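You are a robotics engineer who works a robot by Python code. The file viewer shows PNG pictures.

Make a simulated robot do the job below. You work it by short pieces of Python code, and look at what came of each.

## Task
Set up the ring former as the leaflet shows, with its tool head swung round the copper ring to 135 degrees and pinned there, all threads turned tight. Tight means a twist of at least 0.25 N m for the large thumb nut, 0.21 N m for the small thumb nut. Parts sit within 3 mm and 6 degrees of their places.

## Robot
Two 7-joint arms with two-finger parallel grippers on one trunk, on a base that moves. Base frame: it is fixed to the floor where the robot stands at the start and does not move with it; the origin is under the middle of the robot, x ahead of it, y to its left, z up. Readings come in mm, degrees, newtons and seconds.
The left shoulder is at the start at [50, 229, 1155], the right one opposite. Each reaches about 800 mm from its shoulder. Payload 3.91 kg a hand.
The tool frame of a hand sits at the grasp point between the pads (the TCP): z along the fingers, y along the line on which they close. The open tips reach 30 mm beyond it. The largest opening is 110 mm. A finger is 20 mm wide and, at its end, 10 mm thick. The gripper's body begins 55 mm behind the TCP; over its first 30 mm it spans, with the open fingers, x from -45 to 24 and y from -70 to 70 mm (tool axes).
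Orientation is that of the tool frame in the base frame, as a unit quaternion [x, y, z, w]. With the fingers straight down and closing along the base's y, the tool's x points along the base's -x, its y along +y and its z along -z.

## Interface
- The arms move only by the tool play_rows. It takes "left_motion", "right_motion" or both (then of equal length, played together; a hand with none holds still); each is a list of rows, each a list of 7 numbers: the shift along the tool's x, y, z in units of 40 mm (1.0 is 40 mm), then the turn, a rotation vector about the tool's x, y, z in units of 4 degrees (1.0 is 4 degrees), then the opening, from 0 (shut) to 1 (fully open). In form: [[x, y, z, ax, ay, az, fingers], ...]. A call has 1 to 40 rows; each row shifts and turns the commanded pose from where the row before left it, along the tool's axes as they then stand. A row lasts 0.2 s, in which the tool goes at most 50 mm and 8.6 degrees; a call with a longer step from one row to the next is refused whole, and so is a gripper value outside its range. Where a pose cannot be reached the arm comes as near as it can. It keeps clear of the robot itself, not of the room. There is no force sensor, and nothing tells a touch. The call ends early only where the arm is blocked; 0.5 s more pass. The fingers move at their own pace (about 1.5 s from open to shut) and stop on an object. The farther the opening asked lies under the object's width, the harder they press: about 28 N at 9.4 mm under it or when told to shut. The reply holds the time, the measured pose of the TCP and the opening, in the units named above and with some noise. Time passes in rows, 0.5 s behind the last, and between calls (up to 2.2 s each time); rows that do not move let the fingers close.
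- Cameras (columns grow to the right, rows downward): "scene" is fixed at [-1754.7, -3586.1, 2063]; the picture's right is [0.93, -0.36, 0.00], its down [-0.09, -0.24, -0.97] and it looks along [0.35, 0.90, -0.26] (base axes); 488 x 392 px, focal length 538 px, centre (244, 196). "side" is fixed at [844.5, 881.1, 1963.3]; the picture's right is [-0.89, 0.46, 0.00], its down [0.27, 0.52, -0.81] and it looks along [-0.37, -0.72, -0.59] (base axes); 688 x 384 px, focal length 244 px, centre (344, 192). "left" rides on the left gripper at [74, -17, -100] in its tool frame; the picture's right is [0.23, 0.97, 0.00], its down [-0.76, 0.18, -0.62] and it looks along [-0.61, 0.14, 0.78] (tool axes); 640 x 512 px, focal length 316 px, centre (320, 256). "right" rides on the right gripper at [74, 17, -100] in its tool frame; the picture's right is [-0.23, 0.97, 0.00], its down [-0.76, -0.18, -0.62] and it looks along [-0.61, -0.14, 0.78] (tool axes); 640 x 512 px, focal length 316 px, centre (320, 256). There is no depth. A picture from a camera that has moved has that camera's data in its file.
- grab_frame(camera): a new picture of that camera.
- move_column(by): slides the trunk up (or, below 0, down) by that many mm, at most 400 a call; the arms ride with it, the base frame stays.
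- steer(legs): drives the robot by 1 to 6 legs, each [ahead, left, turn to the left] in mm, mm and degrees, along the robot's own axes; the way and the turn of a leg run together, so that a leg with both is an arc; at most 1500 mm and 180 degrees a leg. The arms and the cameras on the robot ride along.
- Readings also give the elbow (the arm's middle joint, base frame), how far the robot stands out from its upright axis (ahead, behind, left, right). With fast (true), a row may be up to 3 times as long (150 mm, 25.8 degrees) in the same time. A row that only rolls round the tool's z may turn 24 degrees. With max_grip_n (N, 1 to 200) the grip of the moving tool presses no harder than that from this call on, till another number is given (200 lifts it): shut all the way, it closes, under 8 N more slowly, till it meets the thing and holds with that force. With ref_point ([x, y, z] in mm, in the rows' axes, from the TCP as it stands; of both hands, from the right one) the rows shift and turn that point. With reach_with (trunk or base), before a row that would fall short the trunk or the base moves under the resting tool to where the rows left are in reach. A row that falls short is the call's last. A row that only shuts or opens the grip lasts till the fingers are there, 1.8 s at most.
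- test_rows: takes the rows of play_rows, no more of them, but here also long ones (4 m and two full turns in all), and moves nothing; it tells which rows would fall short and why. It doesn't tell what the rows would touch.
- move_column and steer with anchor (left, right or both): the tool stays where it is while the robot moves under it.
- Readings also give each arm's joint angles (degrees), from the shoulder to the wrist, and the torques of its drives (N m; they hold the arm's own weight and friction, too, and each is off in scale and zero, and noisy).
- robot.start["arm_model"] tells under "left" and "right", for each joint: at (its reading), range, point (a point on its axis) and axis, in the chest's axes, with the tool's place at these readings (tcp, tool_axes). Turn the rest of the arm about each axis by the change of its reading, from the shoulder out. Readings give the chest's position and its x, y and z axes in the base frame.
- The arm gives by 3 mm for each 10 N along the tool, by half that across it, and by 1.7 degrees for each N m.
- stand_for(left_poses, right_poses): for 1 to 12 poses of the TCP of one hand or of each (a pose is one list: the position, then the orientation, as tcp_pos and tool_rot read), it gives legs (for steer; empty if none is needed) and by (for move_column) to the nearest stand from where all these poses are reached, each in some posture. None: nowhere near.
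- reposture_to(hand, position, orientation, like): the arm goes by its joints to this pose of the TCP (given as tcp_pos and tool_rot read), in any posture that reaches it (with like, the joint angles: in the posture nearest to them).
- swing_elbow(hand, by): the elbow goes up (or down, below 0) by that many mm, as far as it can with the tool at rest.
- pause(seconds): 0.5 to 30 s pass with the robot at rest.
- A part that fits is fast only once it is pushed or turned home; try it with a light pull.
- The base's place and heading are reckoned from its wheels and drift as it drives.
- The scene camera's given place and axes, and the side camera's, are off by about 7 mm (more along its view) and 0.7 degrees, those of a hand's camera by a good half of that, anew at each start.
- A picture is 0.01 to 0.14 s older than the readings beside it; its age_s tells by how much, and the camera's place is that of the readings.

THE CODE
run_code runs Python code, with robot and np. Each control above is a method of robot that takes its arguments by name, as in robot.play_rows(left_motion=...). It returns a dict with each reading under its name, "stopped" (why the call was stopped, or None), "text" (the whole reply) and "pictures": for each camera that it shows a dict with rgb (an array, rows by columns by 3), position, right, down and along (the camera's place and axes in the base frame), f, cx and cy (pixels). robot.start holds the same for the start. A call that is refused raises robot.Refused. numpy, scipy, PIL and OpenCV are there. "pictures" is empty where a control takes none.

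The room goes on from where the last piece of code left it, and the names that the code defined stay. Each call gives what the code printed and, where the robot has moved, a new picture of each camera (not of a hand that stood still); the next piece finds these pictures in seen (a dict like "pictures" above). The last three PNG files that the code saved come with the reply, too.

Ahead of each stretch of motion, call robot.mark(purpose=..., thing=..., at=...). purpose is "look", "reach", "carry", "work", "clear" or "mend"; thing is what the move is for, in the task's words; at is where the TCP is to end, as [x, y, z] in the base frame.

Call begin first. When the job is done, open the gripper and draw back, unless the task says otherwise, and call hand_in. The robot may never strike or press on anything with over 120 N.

Request:
begin()

```text
The code runs in /workdir/runs/start0.
clock: 0.0
left_tcp_pos: [381.0, 169.4, 1183.6]
left_tool_rot: [-0.001, 1.0, 0.0, 0.001]
left_opening: 110.0
left_joint angles: [108.6, 41.1, -70.9, 105.5, -66.1, 115.2, -107.8]
left_joint torques: [11.27, -1.16, 5.51, -2.6, 0.09, 0.11, 0.01]
left_elbow: [280.2, 418.8, 1239.6]
right_tcp_pos: [326.4, -131.8, 1170.0]
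right_tool_rot: [0.0, 1.0, 0.0, 0.0]
right_opening: 110.3
right_joint angles: [103.5, 36.6, -63.1, 116.0, -62.7, 115.2, -91.8]
right_joint torques: [10.61, -0.67, 4.83, -2.54, 0.04, 0.04, -0.04]
right_elbow: [300.1, -396.9, 1223.1]
trunk travel left (down, up): [-375.0, 128.0]
robot x, y, heading: [-1.6, -3.3, 0.2]
stands out: [426.0, 295.0, 486.0, 468.0]
chest position: [1.6, 0.4, 1154.9]
chest axes: [[1.0, 0.0, 0.0], [0.0, 1.0, 0.0], [0.0, 0.0, 1.0]]
at 0 s; pictures: scene, right, left, side
```

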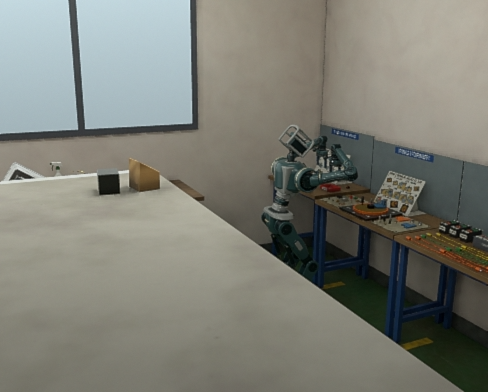

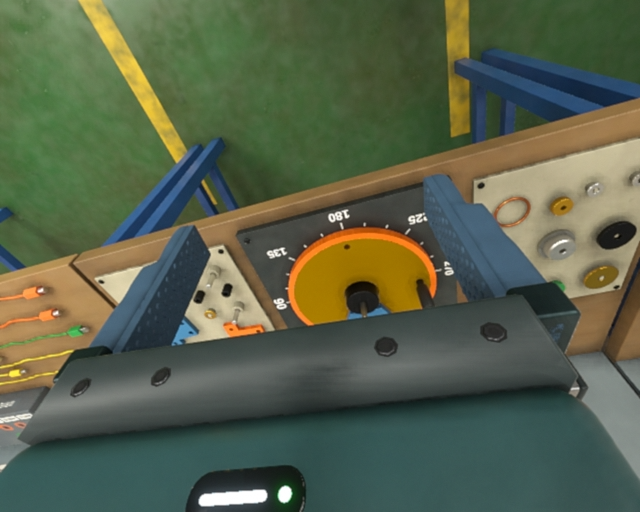

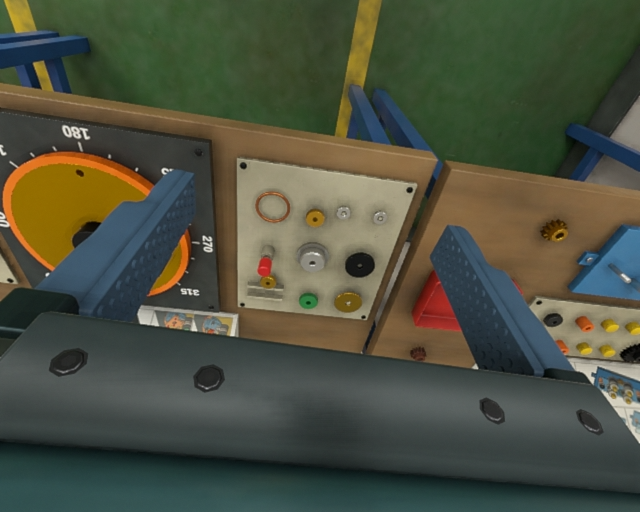

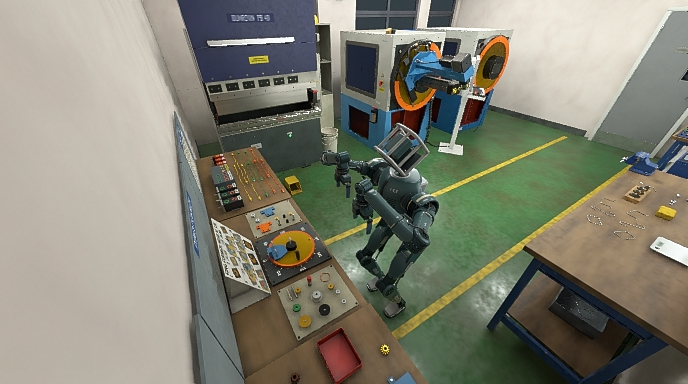

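```python
from PIL import Image
import json
print(robot.start.keys())
print(json.dumps(robot.start["arm_model"], default=lambda o: np.asarray(o).tolist()))
P=robot.start['pictures']
for k,v in P.items():
    print(k,{a:(np.round(b,3).tolist() if a!='rgb' else b.shape) for a,b in v.items()})
def save(pic,name,box=None,s=2):
    im=Image.fromarray(np.asarray(pic['rgb']).astype(np.uint8))
    if box: im=im.crop(box)
    im=im.resize((int(im.width*s),int(im.height*s)),Image.LANCZOS)
    im.save(name)
save(P['side'],'side.png',(190,170,390,370),5)
save(P['scene'],'scene.png',(300,140,488,270),6)
save(P['left'],'left.png',(0,100,450,380),3)
```

```text
dict_keys(['stopped', 'text', 'clock', 'left_tcp_pos', 'left_tool_rot', 'left_opening', 'left_joint angles', 'left_joint torques', 'left_elbow', 'right_tcp_pos', 'right_tool_rot', 'right_opening', 'right_joint angles', 'right_joint torques', 'right_elbow', 'trunk travel left (down, up)', 'robot x, y, heading', 'stands out', 'chest position', 'chest axes', 'pictures', 'arm_model'])
{"left": {"at": [108.61, 41.11, -70.93, 105.45, -66.15, 115.16, -107.82], "range": [[-66.0, 170.0], [-23.0, 147.0], [-147.0, 147.0], [2.0, 144.0], [-164.0, 164.0], [-115.0, 115.0], [-172.0, 172.0]], "point": [[50.0, 164.6, 0.0], [50.0, 229.0, 0.0], [116.4, 290.1, 22.4], [281.1, 418.6, 84.7], [324.0, 344.7, 132.9], [380.5, 169.0, 219.7], [380.5, 169.0, 164.7]], "axis": [[0.0, -1.0, 0.0], [-0.3191, 0.0, 0.9477], [-0.7141, -0.6575, -0.2404], [0.5051, -0.2461, -0.8272], [-0.2769, 0.8616, -0.4255], [0.9519, 0.3065, 0.0012], [-0.0012, -0.0001, 1.0]], "slides": [false, false, false, false, false, false, false], "tcp": [380.7, 169.0, 29.7], "tool_axes": [[-1.0, -0.0004, -0.0012], [-0.0004, 1.0, 0.0001], [0.0012, 0.0001, -1.0]]}, "right": {"at": [103.46, 36.61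, -63.07, 115.96, -62.68, 115.16, -91.8], "range": [[-66.0, 170.0], [-23.0, 147.0], [-147.0, 147.0], [2.0, 144.0], [-164.0, 164.0], [-115.0, 115.0], [-172.0, 172.0]], "point": [[50.0, -164.6, 0.0], [50.0, -229.0, 0.0], [122.6, -284.5, 17.4], [300.2, -399.6, 69.2], [320.6, -317.2, 118.4], [326.4, -132.7, 205.2], [326.4, -132.7, 150.2]], "axis": [[0.0, -1.0, 0.0], [0.2328, 0.0, -0.9725], [0.7806, -0.5964, 0.1869], [-0.4703, -0.3635, 0.8042], [0.0285, 0.9045, 0.4255], [-0.9995, 0.0314, 0.0004], [-0.0004, 0.0004, -1.0]], "slides": [false, false, false, false, false, false, false], "tcp": [326.4, -132.6, 15.2], "tool_axes": [[-1.0, -0.0001, 0.0004], [-0.0001, 1.0, 0.0004], [-0.0004, 0.0004, -1.0]]}}
scene {'position': [-1754.7, -3586.1, 2063.0], 'right': [0.934, -0.359, 0.0], 'down': [-0.092, -0.239, -0.967], 'along': [0.347, 0.902, -0.256], 'f': 538.5, 'cx': 244.0, 'cy': 196.0, 'age_s': 0.068, 'rgb': (392, 488, 3)}
right {'position': [252.4, -115.9, 1269.9], 'right': [0.227, 0.974, 0.0], 'down': [0.763, -0.178, 0.622], 'along': [0.606, -0.141, -0.783], 'f': 316.4, 'cx': 320.0, 'cy': 256.0, 'age_s': 0.025, 'rgb': (512, 640, 3)}
left {'position': [306.9, 152.0, 1284.7], 'right': [-0.228, 0.974, 0.0], 'down': [0.761, 0.177, 0.624], 'along': [0.608, 0.142, -0.781], 'f': 316.4, 'cx': 320.0, 'cy': 256.0, 'age_s': 0.053, 'rgb': (512, 640, 3)}
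side {'position': [844.5, 881.1, 1963.3], 'right': [-0.888, 0.46, 0.0], 'down': [0.271, 0.524, -0.808], 'along': [-0.371, -0.717, -0.59], 'f': 244.0, 'cx': 344.0, 'cy': 192.0, 'age_s': 0.073, 'rgb': (384, 688, 3)}
at 0 s; pictures: side.png, scene.png, left.png
```

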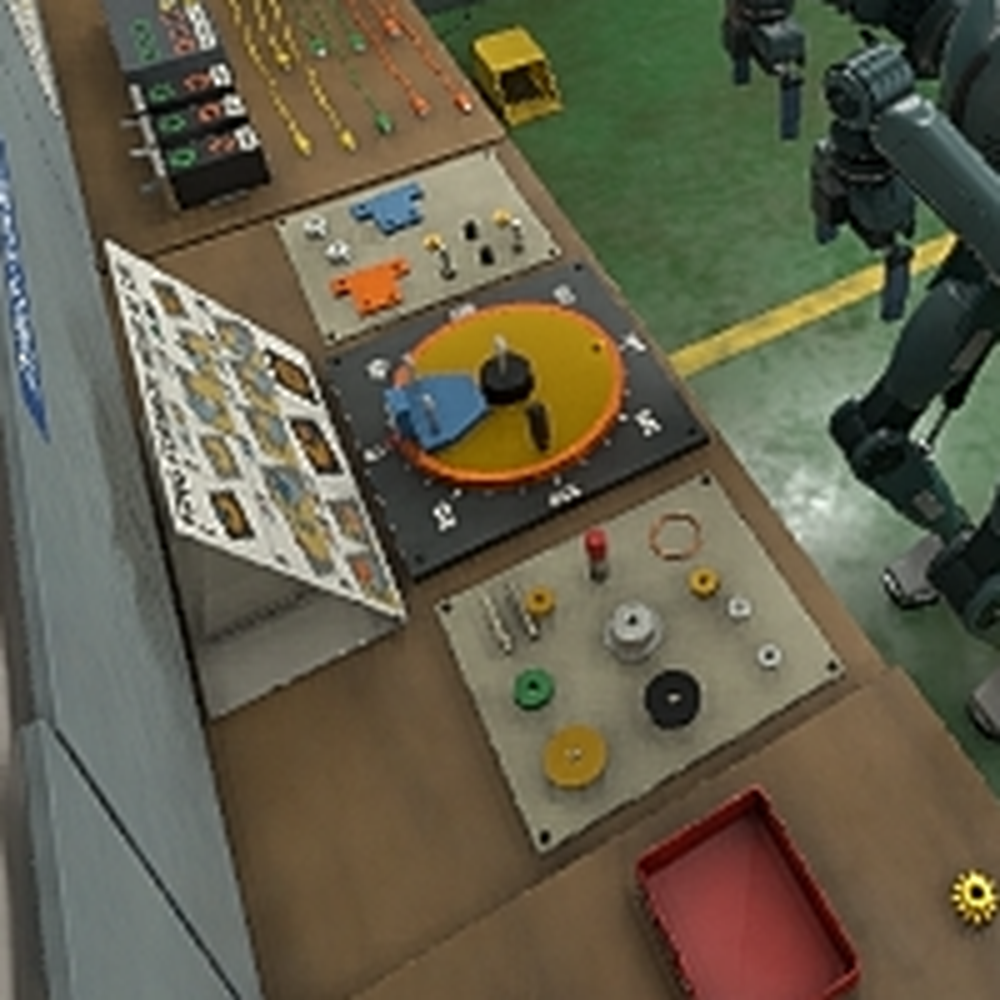

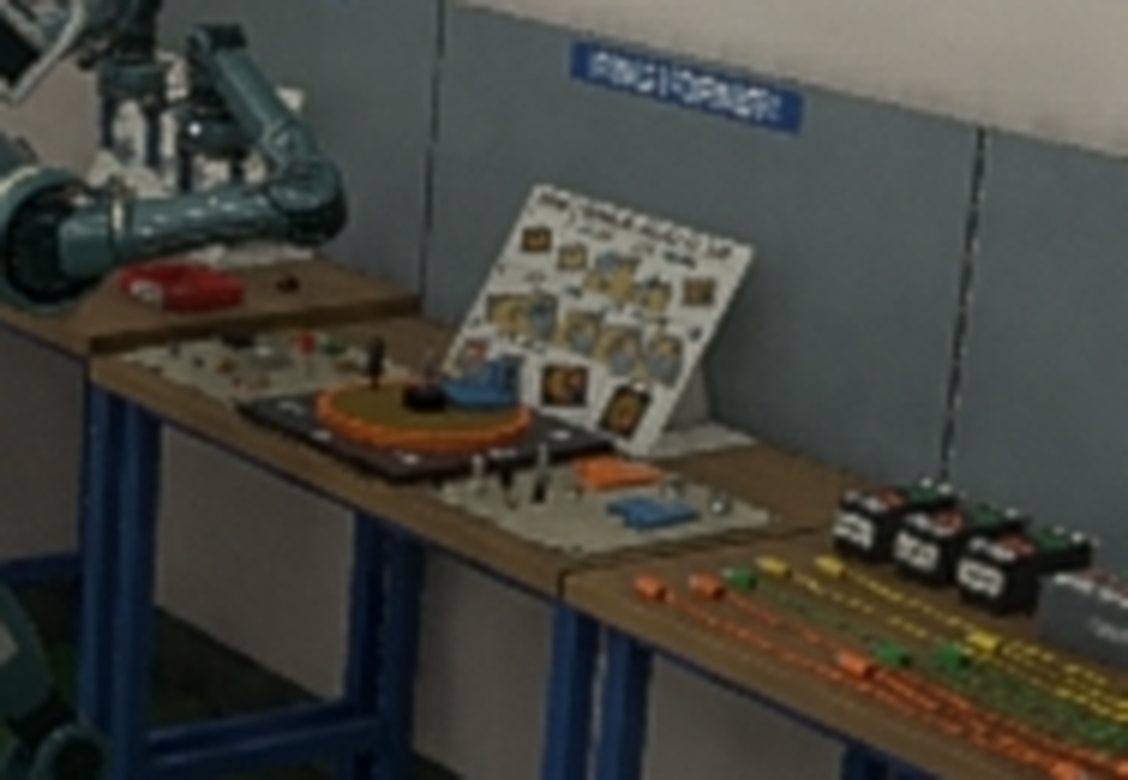

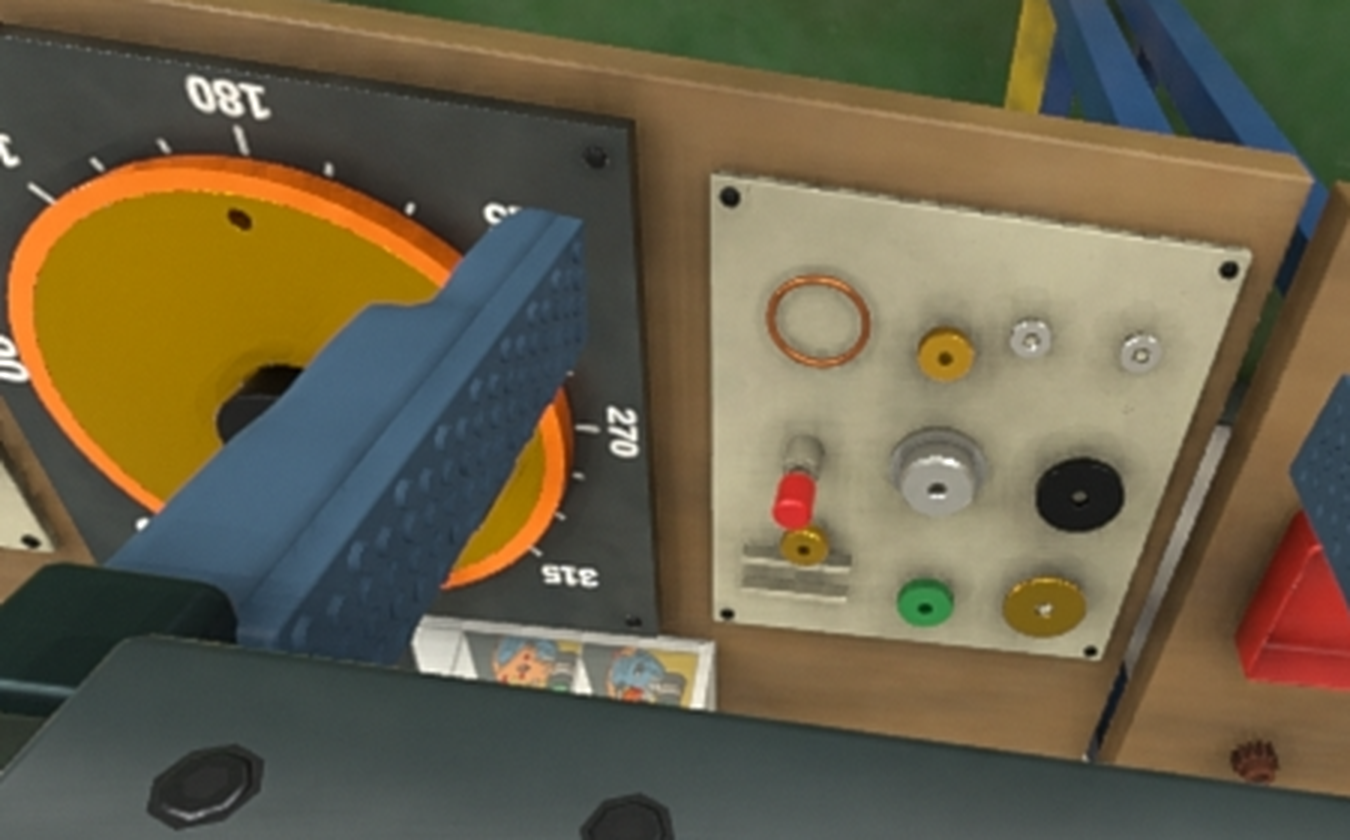

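```python
from scipy.spatial.transform import Rotation as R
import cv2
def ray(pic,u,v):
    d=np.array(pic['along'])+np.array(pic['right'])*(u-pic['cx'])/pic['f']+np.array(pic['down'])*(v-pic['cy'])/pic['f']
    return np.array(pic['position'],float),d/np.linalg.norm(d)
def proj(pic,p):
    d=np.array(p,float)-np.array(pic['position'])
    z=d@np.array(pic['along'])
    return np.stack([pic['cx']+pic['f']*(d@np.array(pic['right']))/z, pic['cy']+pic['f']*(d@np.array(pic['down']))/z],-1)
def onz(pic,u,v,z):
    o,d=ray(pic,u,v); return o+d*(z-o[2])/d[2]
def tri(*obs):
    A=np.zeros((3,3));b=np.zeros(3)
    for pic,u,v in obs:
        o,d=ray(pic,u,v);M=np.eye(3)-np.outer(d,d);A+=M;b+=M@o
    p=np.linalg.solve(A,b)
    return p,[np.round(proj(pic,p)-[u,v],1).tolist() for pic,u,v in obs]
np.set_printoptions(precision=1,suppress=True,linewidth=150)
S=lambda x,y:(P['side'],190+x/5,170+y/5)
C=lambda x,y:(P['scene'],300+x/6,140+y/6)
L=lambda x,y:(P['left'],x/3,100+y/3)
Rr=lambda x,y:(P['right'],x,y)
print('ring',tri(L(818,321),Rr(512,211),S(676,536)))
print('tray screw',tri(L(730,197),Rr(481,185),S(706,481)))
print('black',tri(L(1079,496),Rr(617,235),S(673,698)))
print('hole',tri(L(239,219),Rr(346.5,247),S(596,348)))
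for n,s,c in [('TL',(178,530),(537,184)),('TR',(105,240),(752,248)),('BL',(403,618),None),('BR',None,(645,452))]:
    if s and c: print(n,tri(S(*s),C(*c)))
print('BL',tri(S(403,618),L(715,643)))
save(P['right'],'right.png',(80,130,640,380),3)
```

```text
ring (array([577.2, 133.4, 824. ]), [[-1.1, -2.8], [3.9, -0.8], [-1.0, 0.0]])
tray screw (array([518.4,  81.1, 821. ]), [[-0.6, -2.6], [3.4, -1.6], [-1.1, -0.1]])
black (array([654. , 303.7, 839.4]), [[-2.3, -2.3], [6.2, -0.9], [-1.0, 0.2]])
hole (array([ 564.4, -138.4,  854.7]), [[0.7, -4.1], [3.2, -1.0], [-1.2, -0.7]])
TL (array([ 993.6,  131.5, 1105. ]), [[0.7, 0.3], [0.3, -0.1]])
TR (array([1025.4, -283.9, 1100.1]), [[0.1, 0.1], [0.0, -0.0]])
BL (array([855.5, 100.7, 831.3]), [[-0.1, -0.1], [0.3, -0.1]])
at 0 s; pictures: right.png
```

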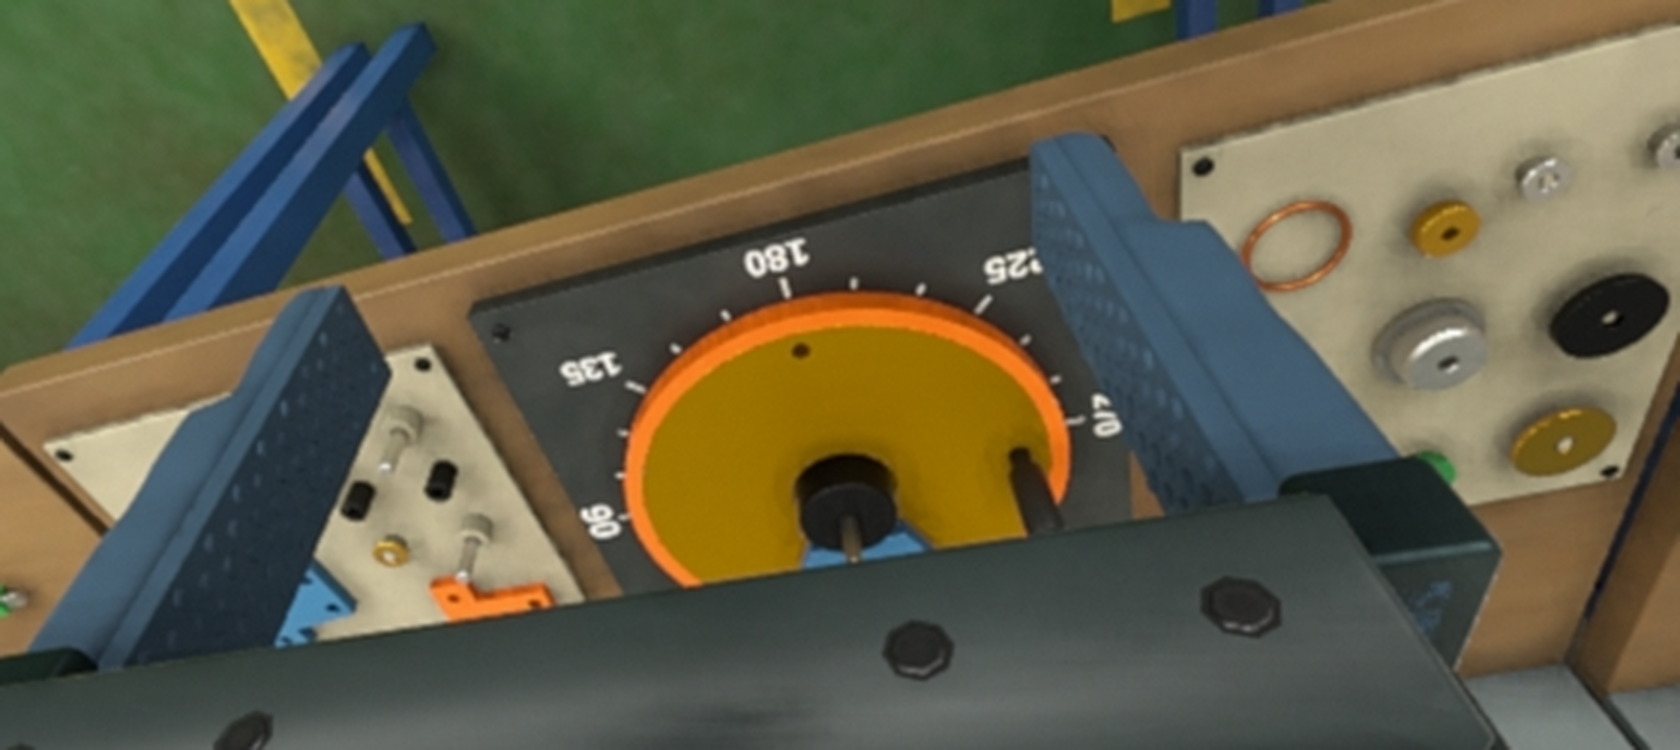

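```python
def topview(pic,z,x0,x1,y0,y1,s=2,grid=50,name=None):
    # image: up = +x, left = +y
    H=int((x1-x0)*s);W=int((y1-y0)*s)
    xs=x1-(np.arange(H)+.5)/s; ys=y1-(np.arange(W)+.5)/s
    X,Y=np.meshgrid(xs,ys,indexing='ij')
    uv=proj(pic,np.stack([X,Y,np.full_like(X,z)],-1)).astype(np.float32)
    im=cv2.remap(np.asarray(pic['rgb']).astype(np.uint8),uv[...,0]-.5,uv[...,1]-.5,cv2.INTER_CUBIC)
    if grid:
        for x in np.arange(np.ceil(x0/grid)*grid,x1,grid):
            r=int((x1-x)*s);cv2.line(im,(0,r),(12,r),(255,255,0),1);cv2.putText(im,str(int(x)),(14,r+4),0,.4,(255,255,0),1)
            for y in np.arange(np.ceil(y0/grid)*grid,y1,grid):
                c=int((y1-y)*s);cv2.drawMarker(im,(c,r),(0,255,255),cv2.MARKER_CROSS,5,1)
        for y in np.arange(np.ceil(y0/grid)*grid,y1,grid):
            c=int((y1-y)*s);cv2.putText(im,str(int(y)),(c-12,12),0,.4,(255,255,0),1)
    if name: Image.fromarray(im).save(name)
    return im
topview(P['side'],825,440,1000,-650,450,1.3,name='t1.png')
topview(P['right'],825,440,1000,-650,450,1.3,name='t2.png')
topview(P['left'],825,440,1000,-650,450,1.3,name='t3.png')
dn=[0,1,0,0]
print(robot.stand_for(left_poses=[[577,133,840]+dn,[750,310,850]+dn,[750,130,840]+dn,[680,-130,900]+dn,[780,-130,900]+dn],right_poses=[[580,-380,850]+dn,[780,-480,850]+dn,[680,-130,900]+dn,[780,-130,900]+dn]))
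```

```text
{'stopped': None, 'text': 'legs: [[300.0, -150.0, 0.0]]\nby: 0.0', 'legs': [[300.0, -150.0, 0.0]], 'by': 0.0, 'pictures': {}}
at 0 s; pictures: scene, side, t1.png, t2.png, t3.png
```

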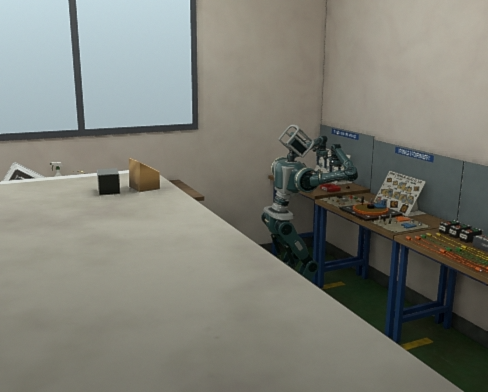

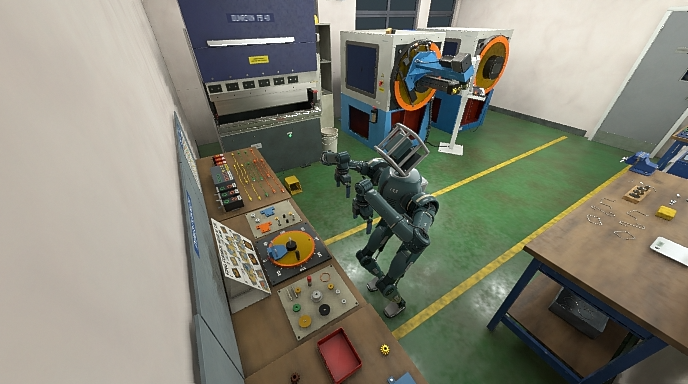

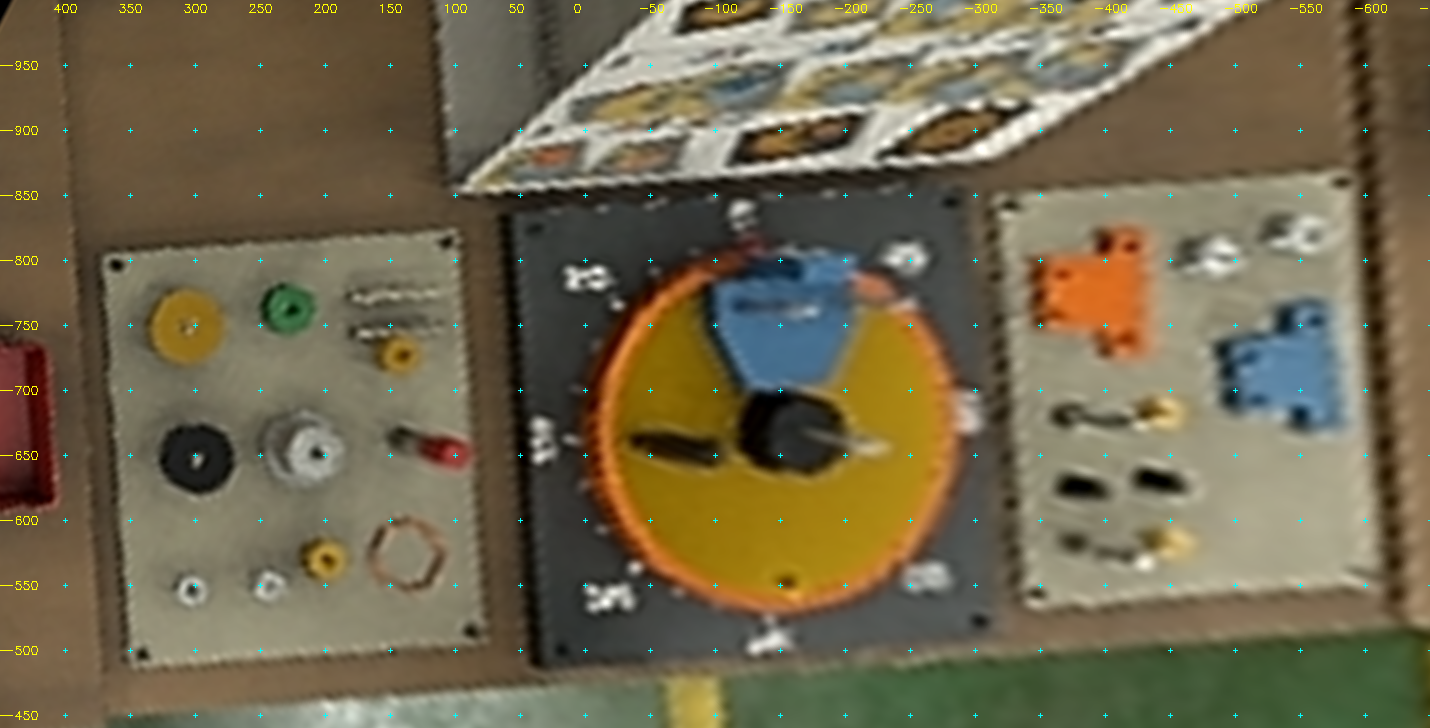

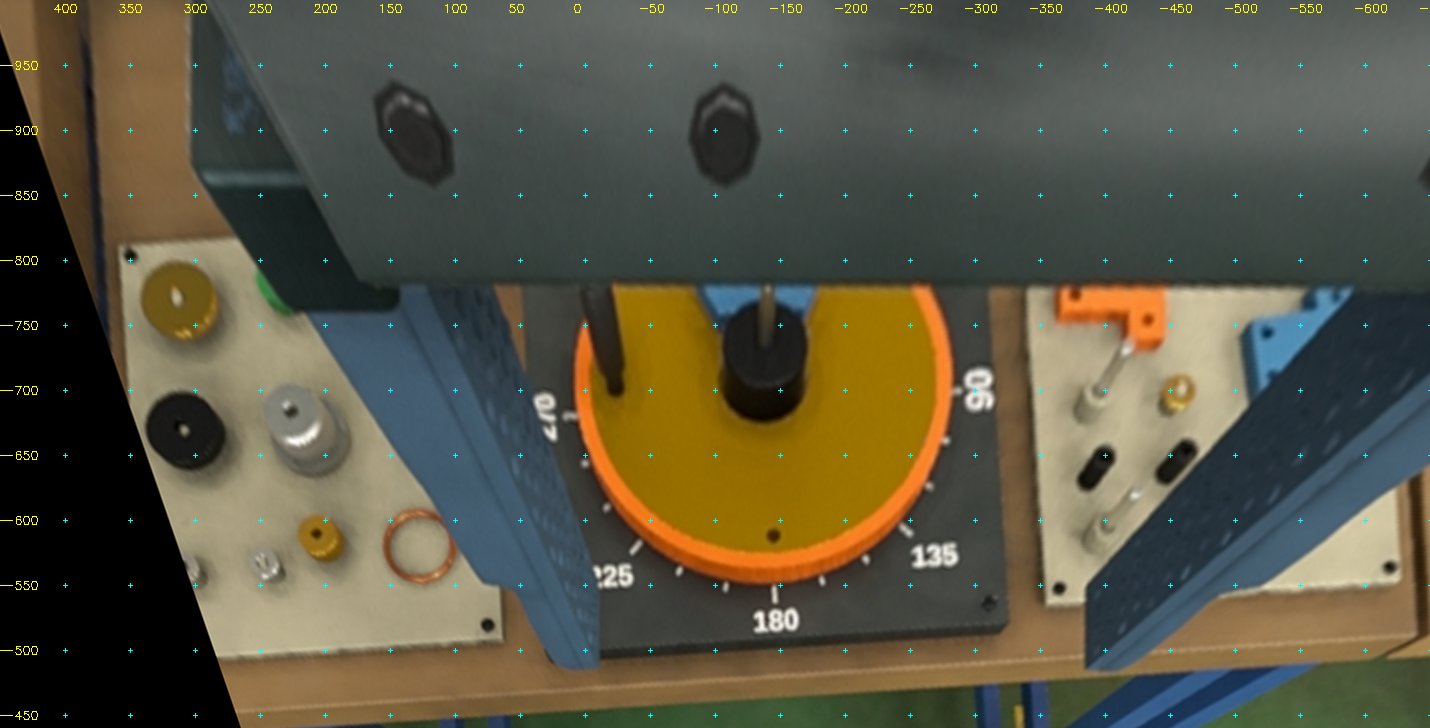

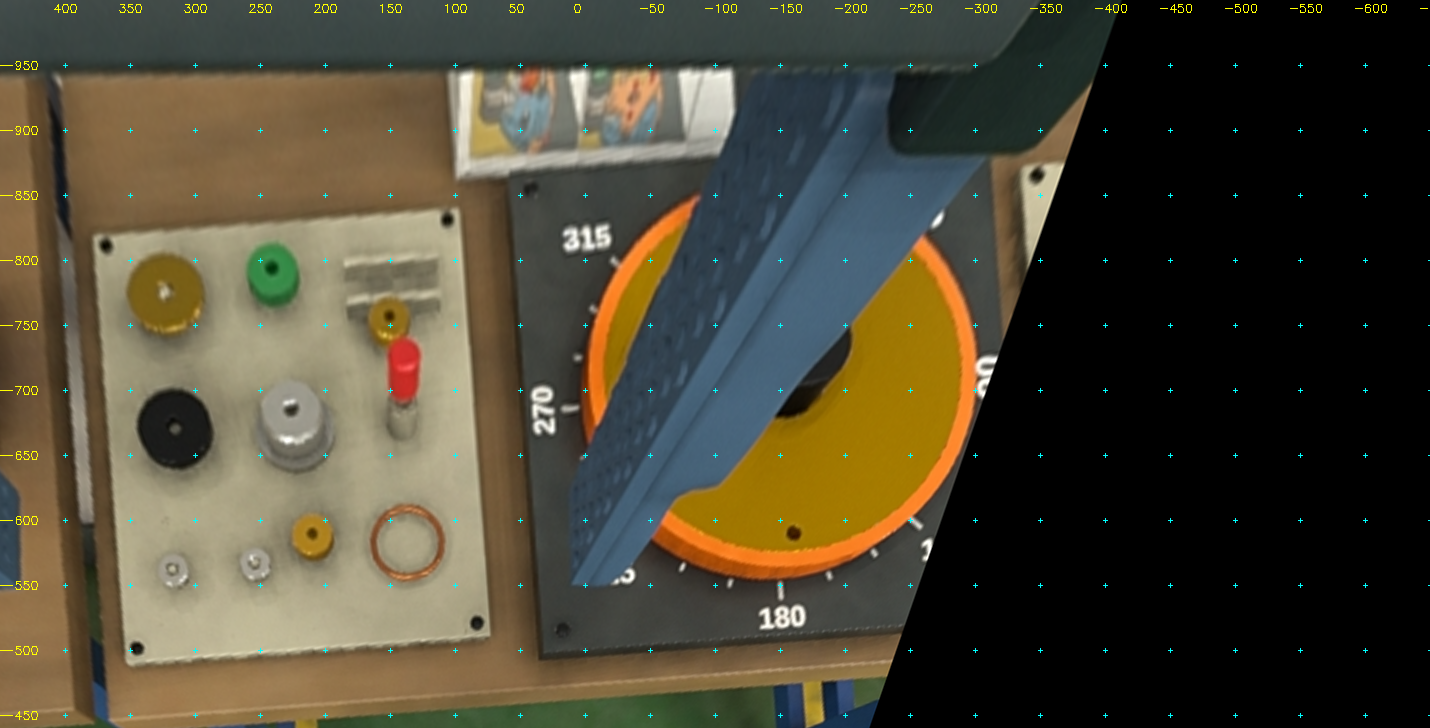

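```python
ST={}
LOG=[]
def upd(r):
    for k,v in r.items():
        if k not in('pictures','text','stopped','arm_model'): ST[k]=v
    return r
upd(robot.start)
robot.mark(purpose="reach",thing="ring former (stand at the bench)",at=[576,-282,1170])
r=upd(robot.steer(legs=[[250,-140,0]]))
print(r['text'])
```

```text
clock: 2.3
left_tcp_pos: [640.0, 26.3, 1185.2]
left_tool_rot: [-0.001, 1.0, 0.0, 0.001]
left_opening: 110.0
left_joint angles: [108.6, 41.1, -70.9, 105.5, -66.1, 115.2, -107.8]
left_joint torques: [11.06, -0.76, 5.34, -2.66, 0.07, 0.11, 0.01]
left_elbow: [541.1, 275.5, 1236.8]
right_tcp_pos: [585.4, -274.7, 1169.8]
right_tool_rot: [0.0, 1.0, 0.0, 0.0]
right_opening: 110.3
right_joint angles: [103.5, 36.6, -63.1, 116.0, -62.7, 115.2, -91.8]
right_joint torques: [10.89, -0.96, 4.87, -2.54, 0.03, 0.04, -0.05]
right_elbow: [560.7, -542.4, 1222.3]
trunk travel left (down, up): [-375.0, 128.0]
robot x, y, heading: [261.7, -142.1, 0.0]
stands out: [426.0, 295.0, 486.0, 468.0]
chest position: [259.2, -142.0, 1155.3]
chest axes: [[1.0, 0.0002, -0.0002], [-0.0002, 1.0, 0.0002], [0.0002, -0.0002, 1.0]]
at 2 s; pictures: scene, right, left, side
```

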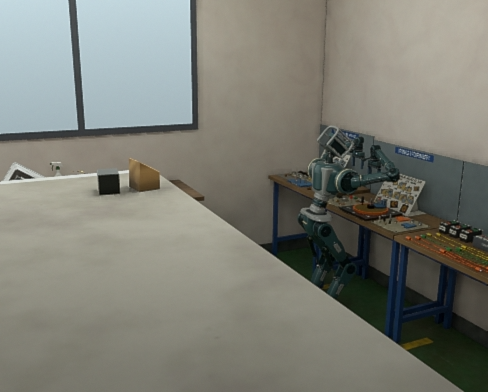

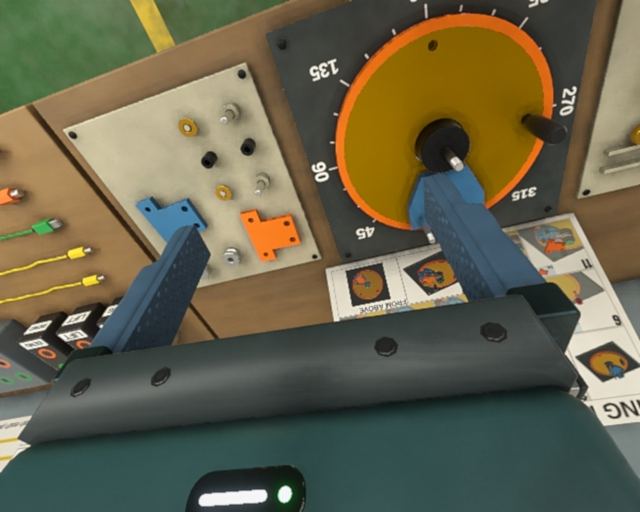

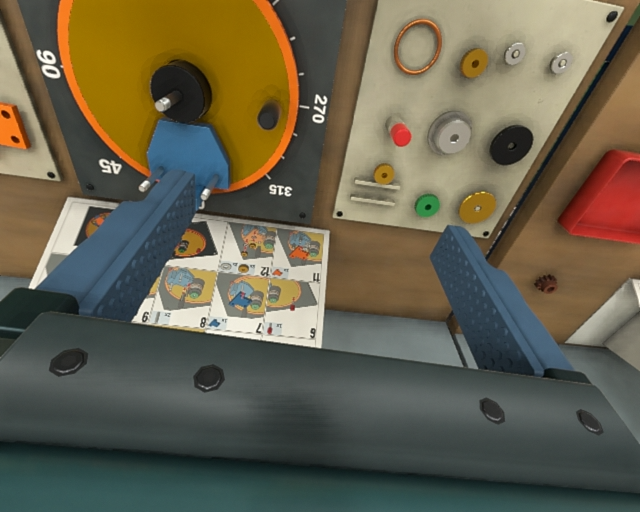

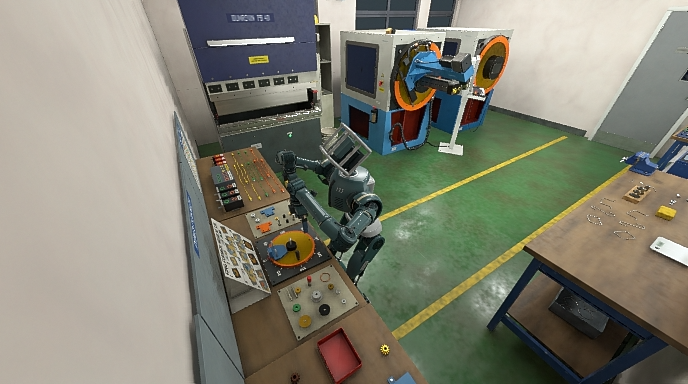

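```python
PICS={'l0':P['left'],'r0':P['right'],'side0':P['side'],'l1':seen['left'],'r1':seen['right']}
POSE={'l0':(np.array(robot.start['left_tcp_pos']),R.from_quat(robot.start['left_tool_rot'])),'r0':(np.array(robot.start['right_tcp_pos']),R.from_quat(robot.start['right_tool_rot']))}
def cur(h): return np.array(ST[h+'_tcp_pos'],float),R.from_quat(ST[h+'_tool_rot'])
POSE['l1']=cur('left');POSE['r1']=cur('right')
DOWN=R.from_quat([0,1,0,0])
def ori(yaw=0,pitch=0,roll=0):
    # yaw about base z; pitch>0: fingers lean forward (away from camera side); roll about tool x
    return R.from_euler('z',yaw,degrees=True)*R.from_euler('y',-pitch,degrees=True)*R.from_euler('x',roll,degrees=True)*DOWN
CAMT={'left':dict(p=np.array([74,-17,-100.]),r=np.array([0.228,0.974,0]),d=np.array([-0.762,0.178,-0.623]),a=np.array([-0.607,0.142,0.782])),
      'right':dict(p=np.array([74,17,-100.]),r=np.array([-0.228,0.974,0]),d=np.array([-0.762,-0.178,-0.623]),a=np.array([-0.607,-0.142,0.782]))}
def camat(h,p,Rm):
    c=CAMT[h]; return dict(position=np.array(p)+Rm.apply(c['p']),right=Rm.apply(c['r']),down=Rm.apply(c['d']),along=Rm.apply(c['a']),f=316.4,cx=320,cy=256)
GR={'left':1.0,'right':1.0}
def rows_from(poses,p0,R0):
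    rows=[]
    for p,Rm,g in poses:
        dp=R0.inv().apply(p-p0)/40; dr=np.degrees((R0.inv()*Rm).as_rotvec())/4
        rows.append([*map(float,dp),*map(float,dr),float(np.clip(g,0,1))]); p0,R0=p,Rm
    return rows
def path(p0,R0,g0,wps,v=40,w=7.5,n=None,ease=True,blend=25):
    # wps: list of (p,R,g); smooth path through the waypoints, sampled into rows
    pts=[(np.array(p0,float),R0,g0)]
    for wp in wps:
        p,Rm,g=(list(wp)+[None,None])[:3]
        pts.append((np.array(p,float) if p is not None else pts[-1][0],Rm if Rm is not None else pts[-1][1],g if g is not None else pts[-1][2]))
    T=[0]
    for a,b in zip(pts[:-1],pts[1:]):
        T.append(T[-1]+max(np.linalg.norm(b[0]-a[0])/v,np.degrees((a[1].inv()*b[1]).magnitude())/w,1e-6))
    def at(t):
        t=min(max(t,0),T[-1]); i=min(np.searchsorted(T,t,side='right')-1,len(T)-2); f=(t-T[i])/(T[i+1]-T[i]); a,b=pts[i],pts[i+1]
        return a[0]+(b[0]-a[0])*f,a[1]*R.from_rotvec((a[1].inv()*b[1]).as_rotvec()*f),a[2]+(b[2]-a[2])*f
    N=n or max(1,int(np.ceil(T[-1]+(1 if ease and T[-1]>1 else 0))))
    wts=np.ones(N)
    if ease and N>=3: wts[0]=wts[-1]=.5
    ts=np.cumsum(wts)/wts.sum()*T[-1]
    return [at(t) for t in ts]
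CMD={h:cur(h) for h in('left','right')}
def show(h):
    p,Rm=cur(h); print(h,'tcp',p,'yaw/pitch/roll',ypr(Rm),'open',ST[h+'_opening'],'err',p-CMD[h][0],'rot err',np.degrees((Rm*CMD[h][1].inv()).as_rotvec()),'\n   q',ST[h+'_joint angles'],'tq',ST[h+'_joint torques'],'elbow',ST[h+'_elbow'],'chest',ST['chest position'],'t',ST['clock'])
def ypr(Rm):
    e=(Rm*DOWN.inv()).as_euler('ZYX',degrees=True); return np.array([e[0],-e[1],e[2]])
def plan(left=None,right=None,**kw):
    ps={}
    for h,w_ in(('left',left),('right',right)):
        if w_: ps[h]=path(*CMD[h],GR[h],w_,**kw)
    if len(ps)==2:
        N=max(len(x) for x in ps.values()); kw=dict(kw,n=N)
        ps={h:path(*CMD[h],GR[h],w_,**kw) for h,w_ in(('left',left),('right',right))}
    return ps
def test(left=None,right=None,**kw):
    ps=plan(left,right,**kw)
    r=robot.test_rows(**{h+'_motion':rows_from(x,*CMD[h]) for h,x in ps.items()}); print(r['text']); return r
def play(ps,quiet=False,**kw):
    r=upd(robot.play_rows(**{h+'_motion':rows_from(x,*CMD[h]) for h,x in ps.items()},**kw))
    for h,x in ps.items():
        CMD[h]=(x[-1][0],x[-1][1]);GR[h]=x[-1][2]
        if not quiet: show(h)
    if r['stopped']:
        print('STOPPED',r['stopped'],r['text'])
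        for h in ps: CMD[h]=cur(h)
    return r
def go(left=None,right=None,grip=None,quiet=False,**kw):
    return play(plan(left,right,**kw),quiet=quiet,**({'max_grip_n':grip} if grip else {}))
def snap(h,name):
    r=robot.grab_frame(camera=h); pic=r['pictures'][h]; PICS[name]=pic
    if h in('left','right'): POSE[name]=cur(h)
    return pic
u=np.array([.07,-.998,0]);v_=np.array([.451,.032,.892]);BL=np.array([857,100,828.])
cl=lambda a,b:BL+a*u+b*v_
for h,p,Rm,rng in[('left',[800,30,1035],ori(-5,38),(0,210)),('right',[815,-265,1035],ori(13,38),(205,415))]:
    c=camat(h,p,Rm); print(h,c['position'],[proj(c,cl(a,b)) for a in rng for b in(0,270)])
test(left=[([800,30,1035],ori(-5,38))],right=[([815,-265,1035],ori(13,38))])
```

```text
left [ 679.1   23.5 1068.2] [array([444.4,  17.2]), array([379.7, 345.5]), array([165.7, -20.4]), array([157.7, 313.1])]
right [ 694.4 -275.4 1068.2] [array([486.2, -14.5]), array([491.9, 311.7]), array([214.1,  22.4]), array([274.2, 343.5])]
every row is in reach
at 2 s; pictures: scene, side
```

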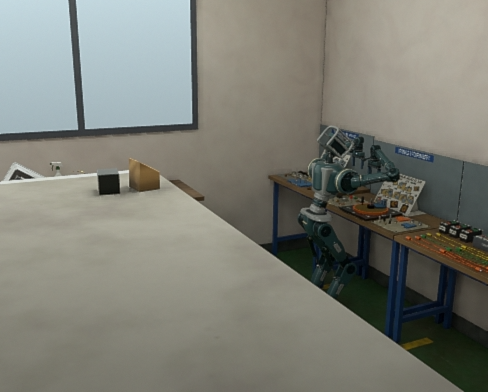

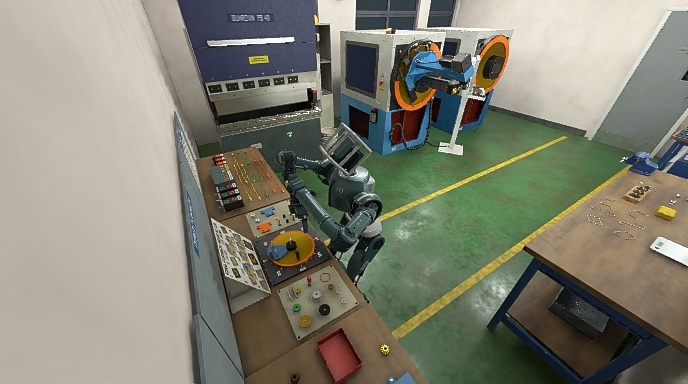

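```python
pl,Rl=[785,5,1040],ori(-6,37)
pr,Rr_=[800,-235,1040],ori(14,37)
for h,p,Rm,rng in[('left',pl,Rl,(0,210)),('right',pr,Rr_,(205,415))]:
    c=camat(h,p,Rm); print(h,c['position'],[proj(c,cl(a,b)) for a in rng for b in(0,270)])
robot.mark(purpose="look",thing="leaflet",at=pl)
r=go(left=[(pl,Rl)],right=[(pr,Rr_)])
def leaf(pic,name,a0=-10,a1=425,b0=-10,b1=320,s=3.5):
    A,B=np.meshgrid(a0+(np.arange(int((a1-a0)*s))+.5)/s,b1-(np.arange(int((b1-b0)*s))+.5)/s)
    X=BL+A[...,None]*u+B[...,None]*v_
    uv=proj(pic,X).astype(np.float32)
    im=cv2.remap(np.asarray(pic['rgb']).astype(np.uint8),uv[...,0]-.5,uv[...,1]-.5,cv2.INTER_LANCZOS4)
    Image.fromarray(im).save(name)
leaf(snap('left','l2'),'a.png',-10,290,s=4);leaf(snap('right','r2'),'b.png',130,430,s=4)
```

```text
left [ 664.6    0.6 1075.3] [array([465.7,  40.4]), array([404.6, 347.2]), array([208.7,  10.5]), array([193.9, 317.1])]
right [ 680.1 -247.4 1075.3] [array([436.3,  12. ]), array([450.3, 316.6]), array([181.3,  41.8]), array([241. , 346.4])]
left tcp [ 783.8    5.1 1038.6] yaw/pitch/roll [-5.9 37.  -0.2] open 110.0 err [-1.2  0.1 -1.4] rot err [-0.2 -0.   0. ] 
   q [94.9, 44.5, -89.3, 113.2, -118.6, 76.0, -113.5] tq [12.02, -0.12, 6.61, -0.68, -0.49, -0.21, 0.08] elbow [542.5, 290.9, 1174.4] chest [259.4, -142.0, 1155.7] t 4.4
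right tcp [ 800.2 -234.9 1040.2] yaw/pitch/roll [14.2 36.6 -0.1] open 110.3 err [0.2 0.1 0.2] rot err [-0.2  0.3  0.1] 
   q [92.7, 36.1, -86.5, 106.3, -117.6, 74.4, -120.5] tq [12.99, -0.74, 6.83, -0.74, -0.5, -0.34, -0.01] elbow [570.9, -537.3, 1171.3] chest [259.4, -142.0, 1155.7] t 4.4
at 4 s; pictures: scene, right, left, side, a.png, b.png
```

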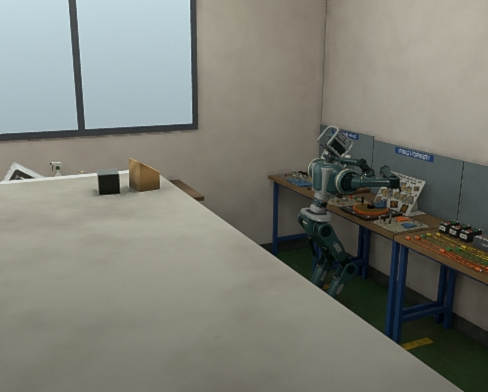

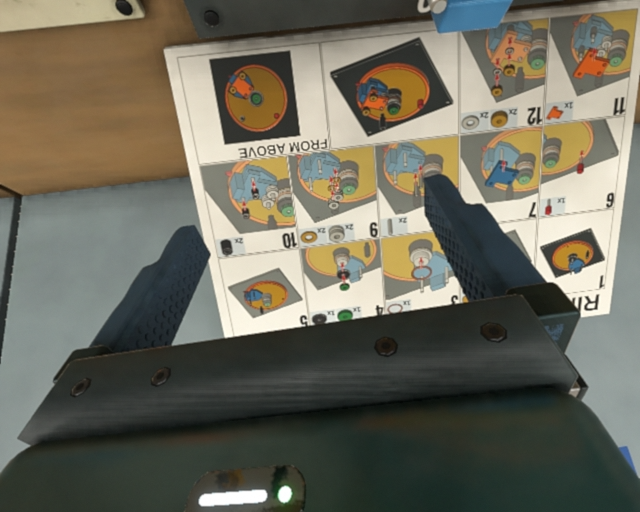

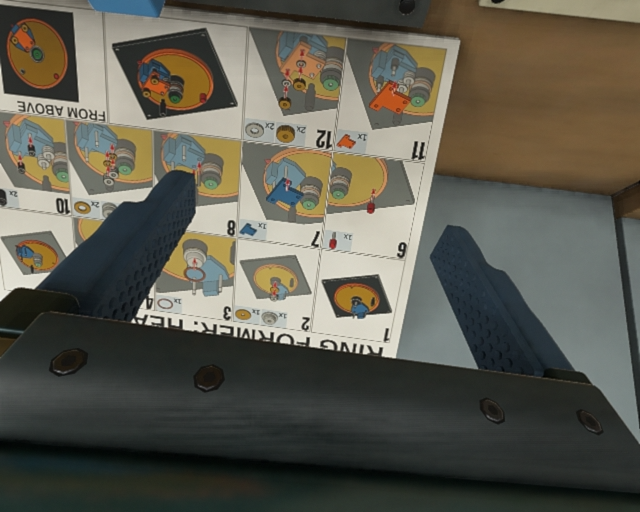

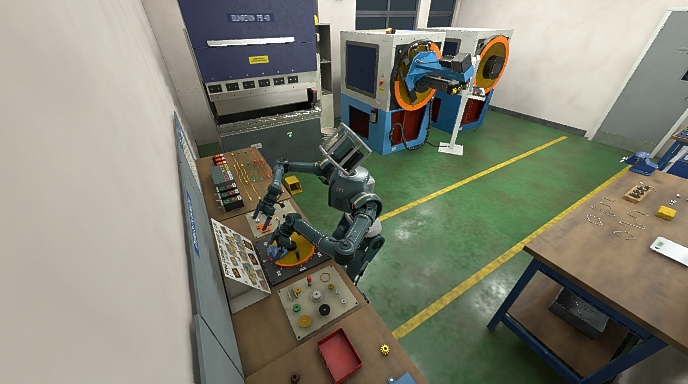

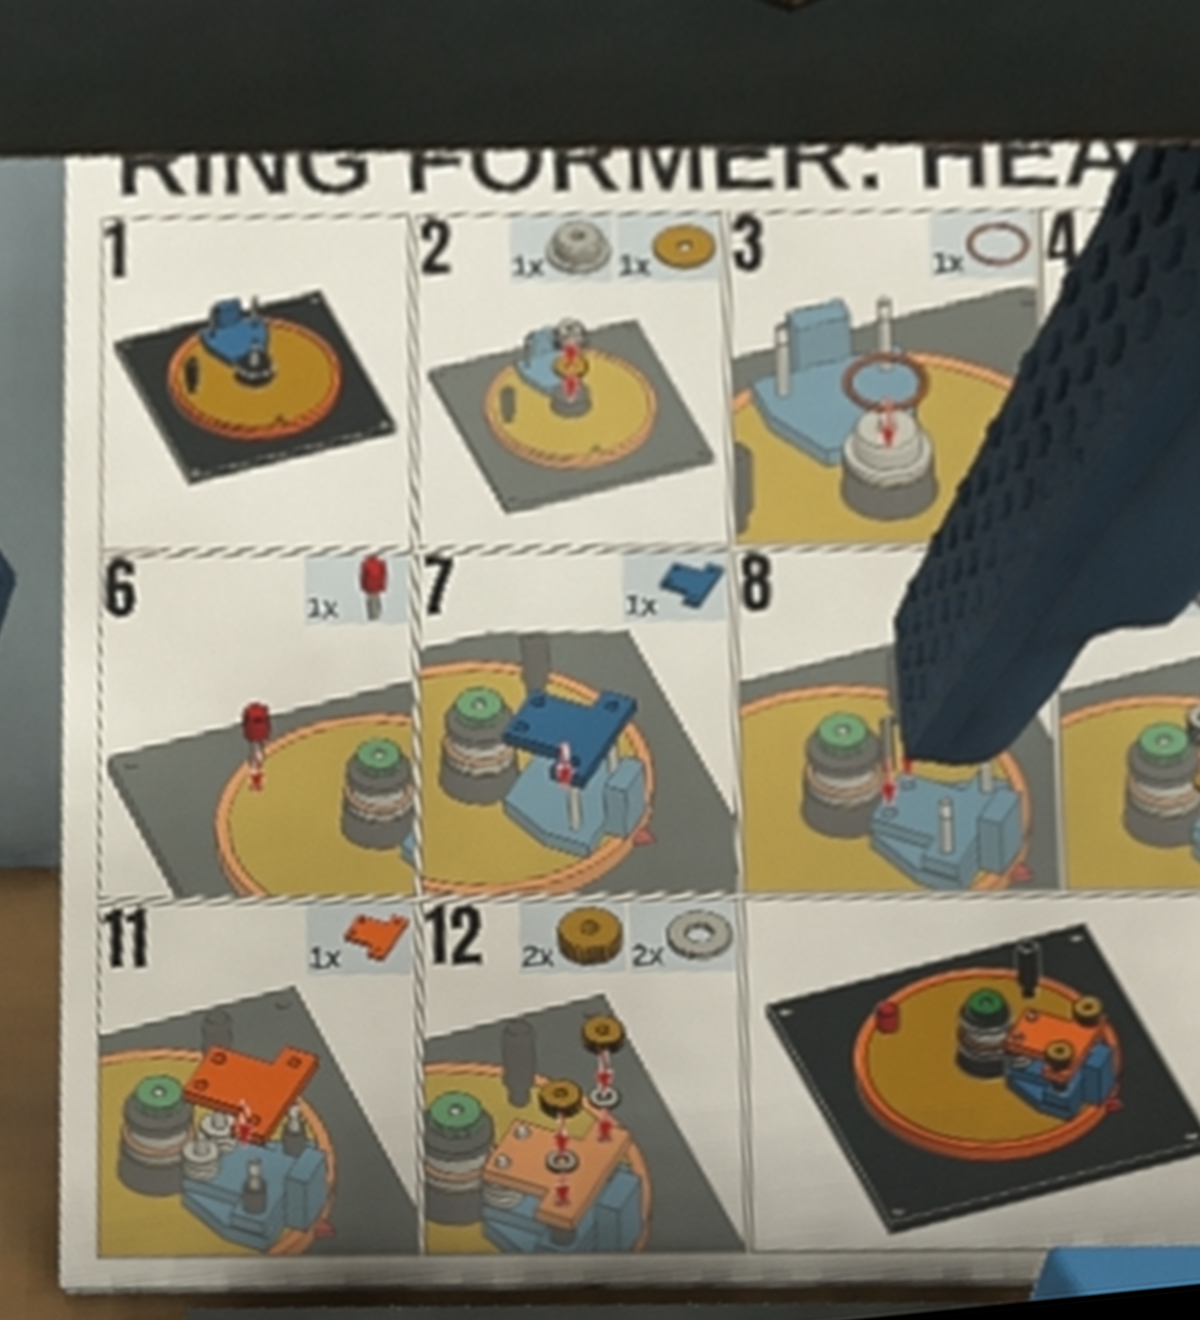

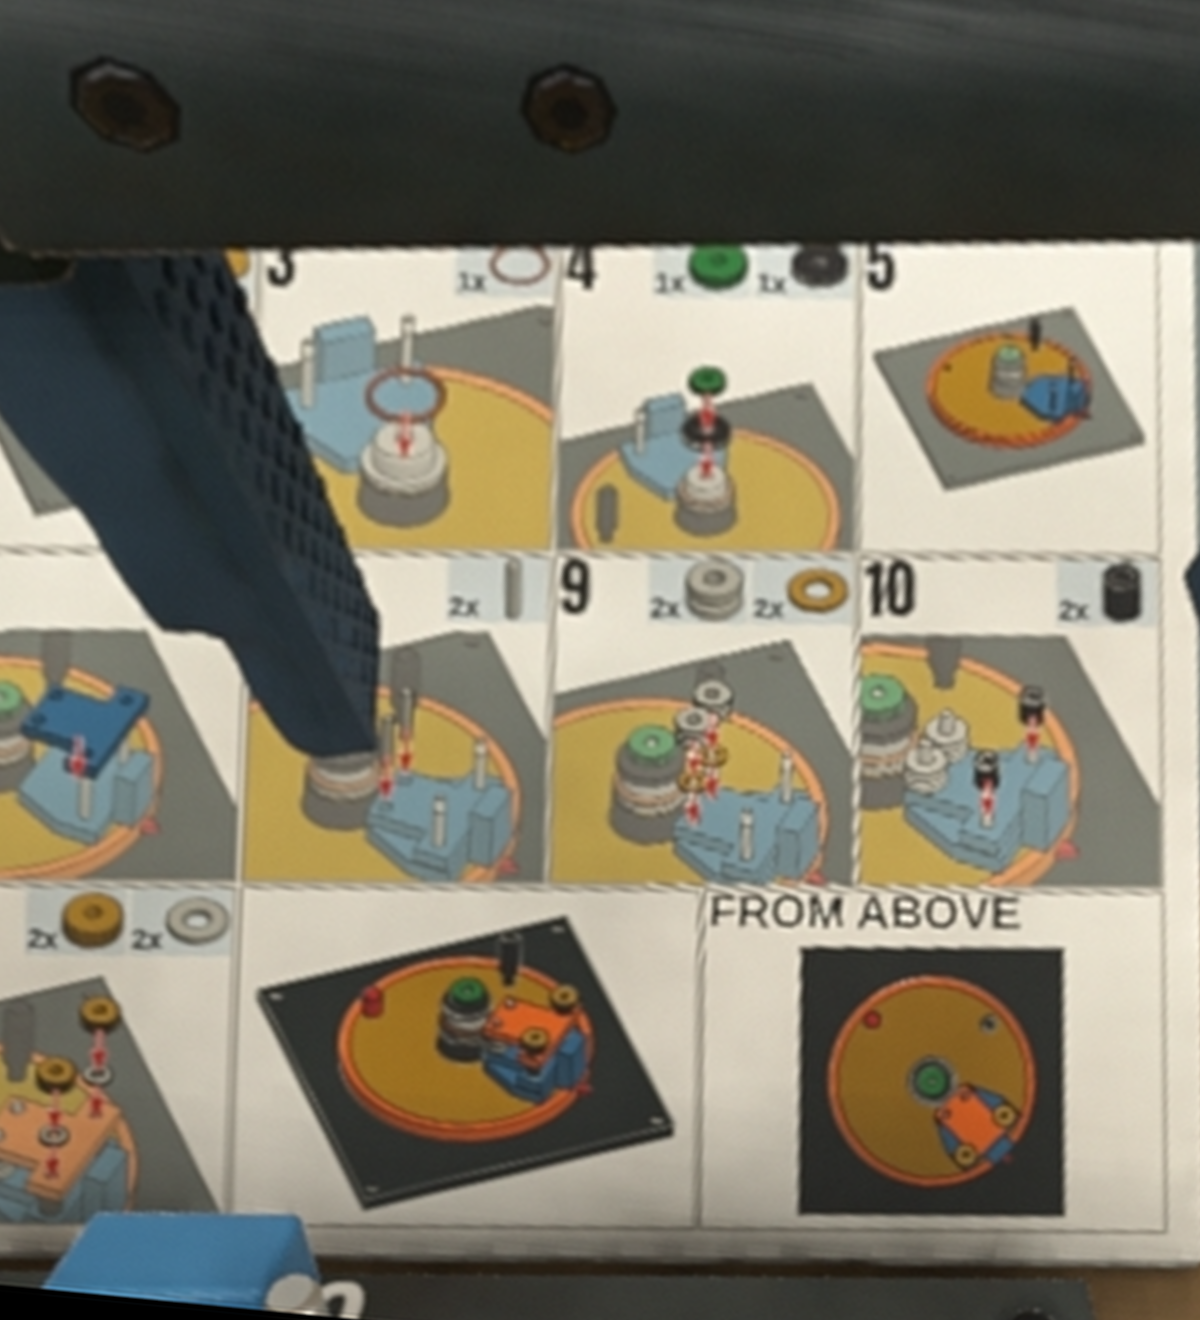

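```python
def snapn(h,name,n=6):
    ps=[];poses=[]
    for i in range(n):
        r=robot.grab_frame(camera=h); ps.append(r['pictures'][h])
    pic=dict(ps[0]); pic['rgb']=np.mean([np.asarray(p['rgb'],float) for p in ps],0)
    for k in('position','right','down','along'): pic[k]=np.mean([p[k] for p in ps],0)
    print('pos sd',np.std([p['position'] for p in ps],0).round(2).tolist(),'img sd',np.std([np.asarray(p['rgb'],float) for p in ps],0).mean())
    PICS[name]=pic
    if h in('left','right'): POSE[name]=cur(h)
    return pic
a=snapn('left','l2');b=snapn('right','r2')
print(robot.grab_frame(camera='left')['text'])
leaf(a,'a.png',5,250,85,262,s=6.5);leaf(b,'b.png',180,425,85,262,s=6.5);leaf(a,'c.png',5,290,-5,95,s=6)
```

```text
pos sd [0.0, 0.0, 0.0] img sd 3.808242550134726
pos sd [0.0, 0.0, 0.0] img sd 3.098837303284847
taken
at 4 s; pictures: a.png, b.png, c.png
```

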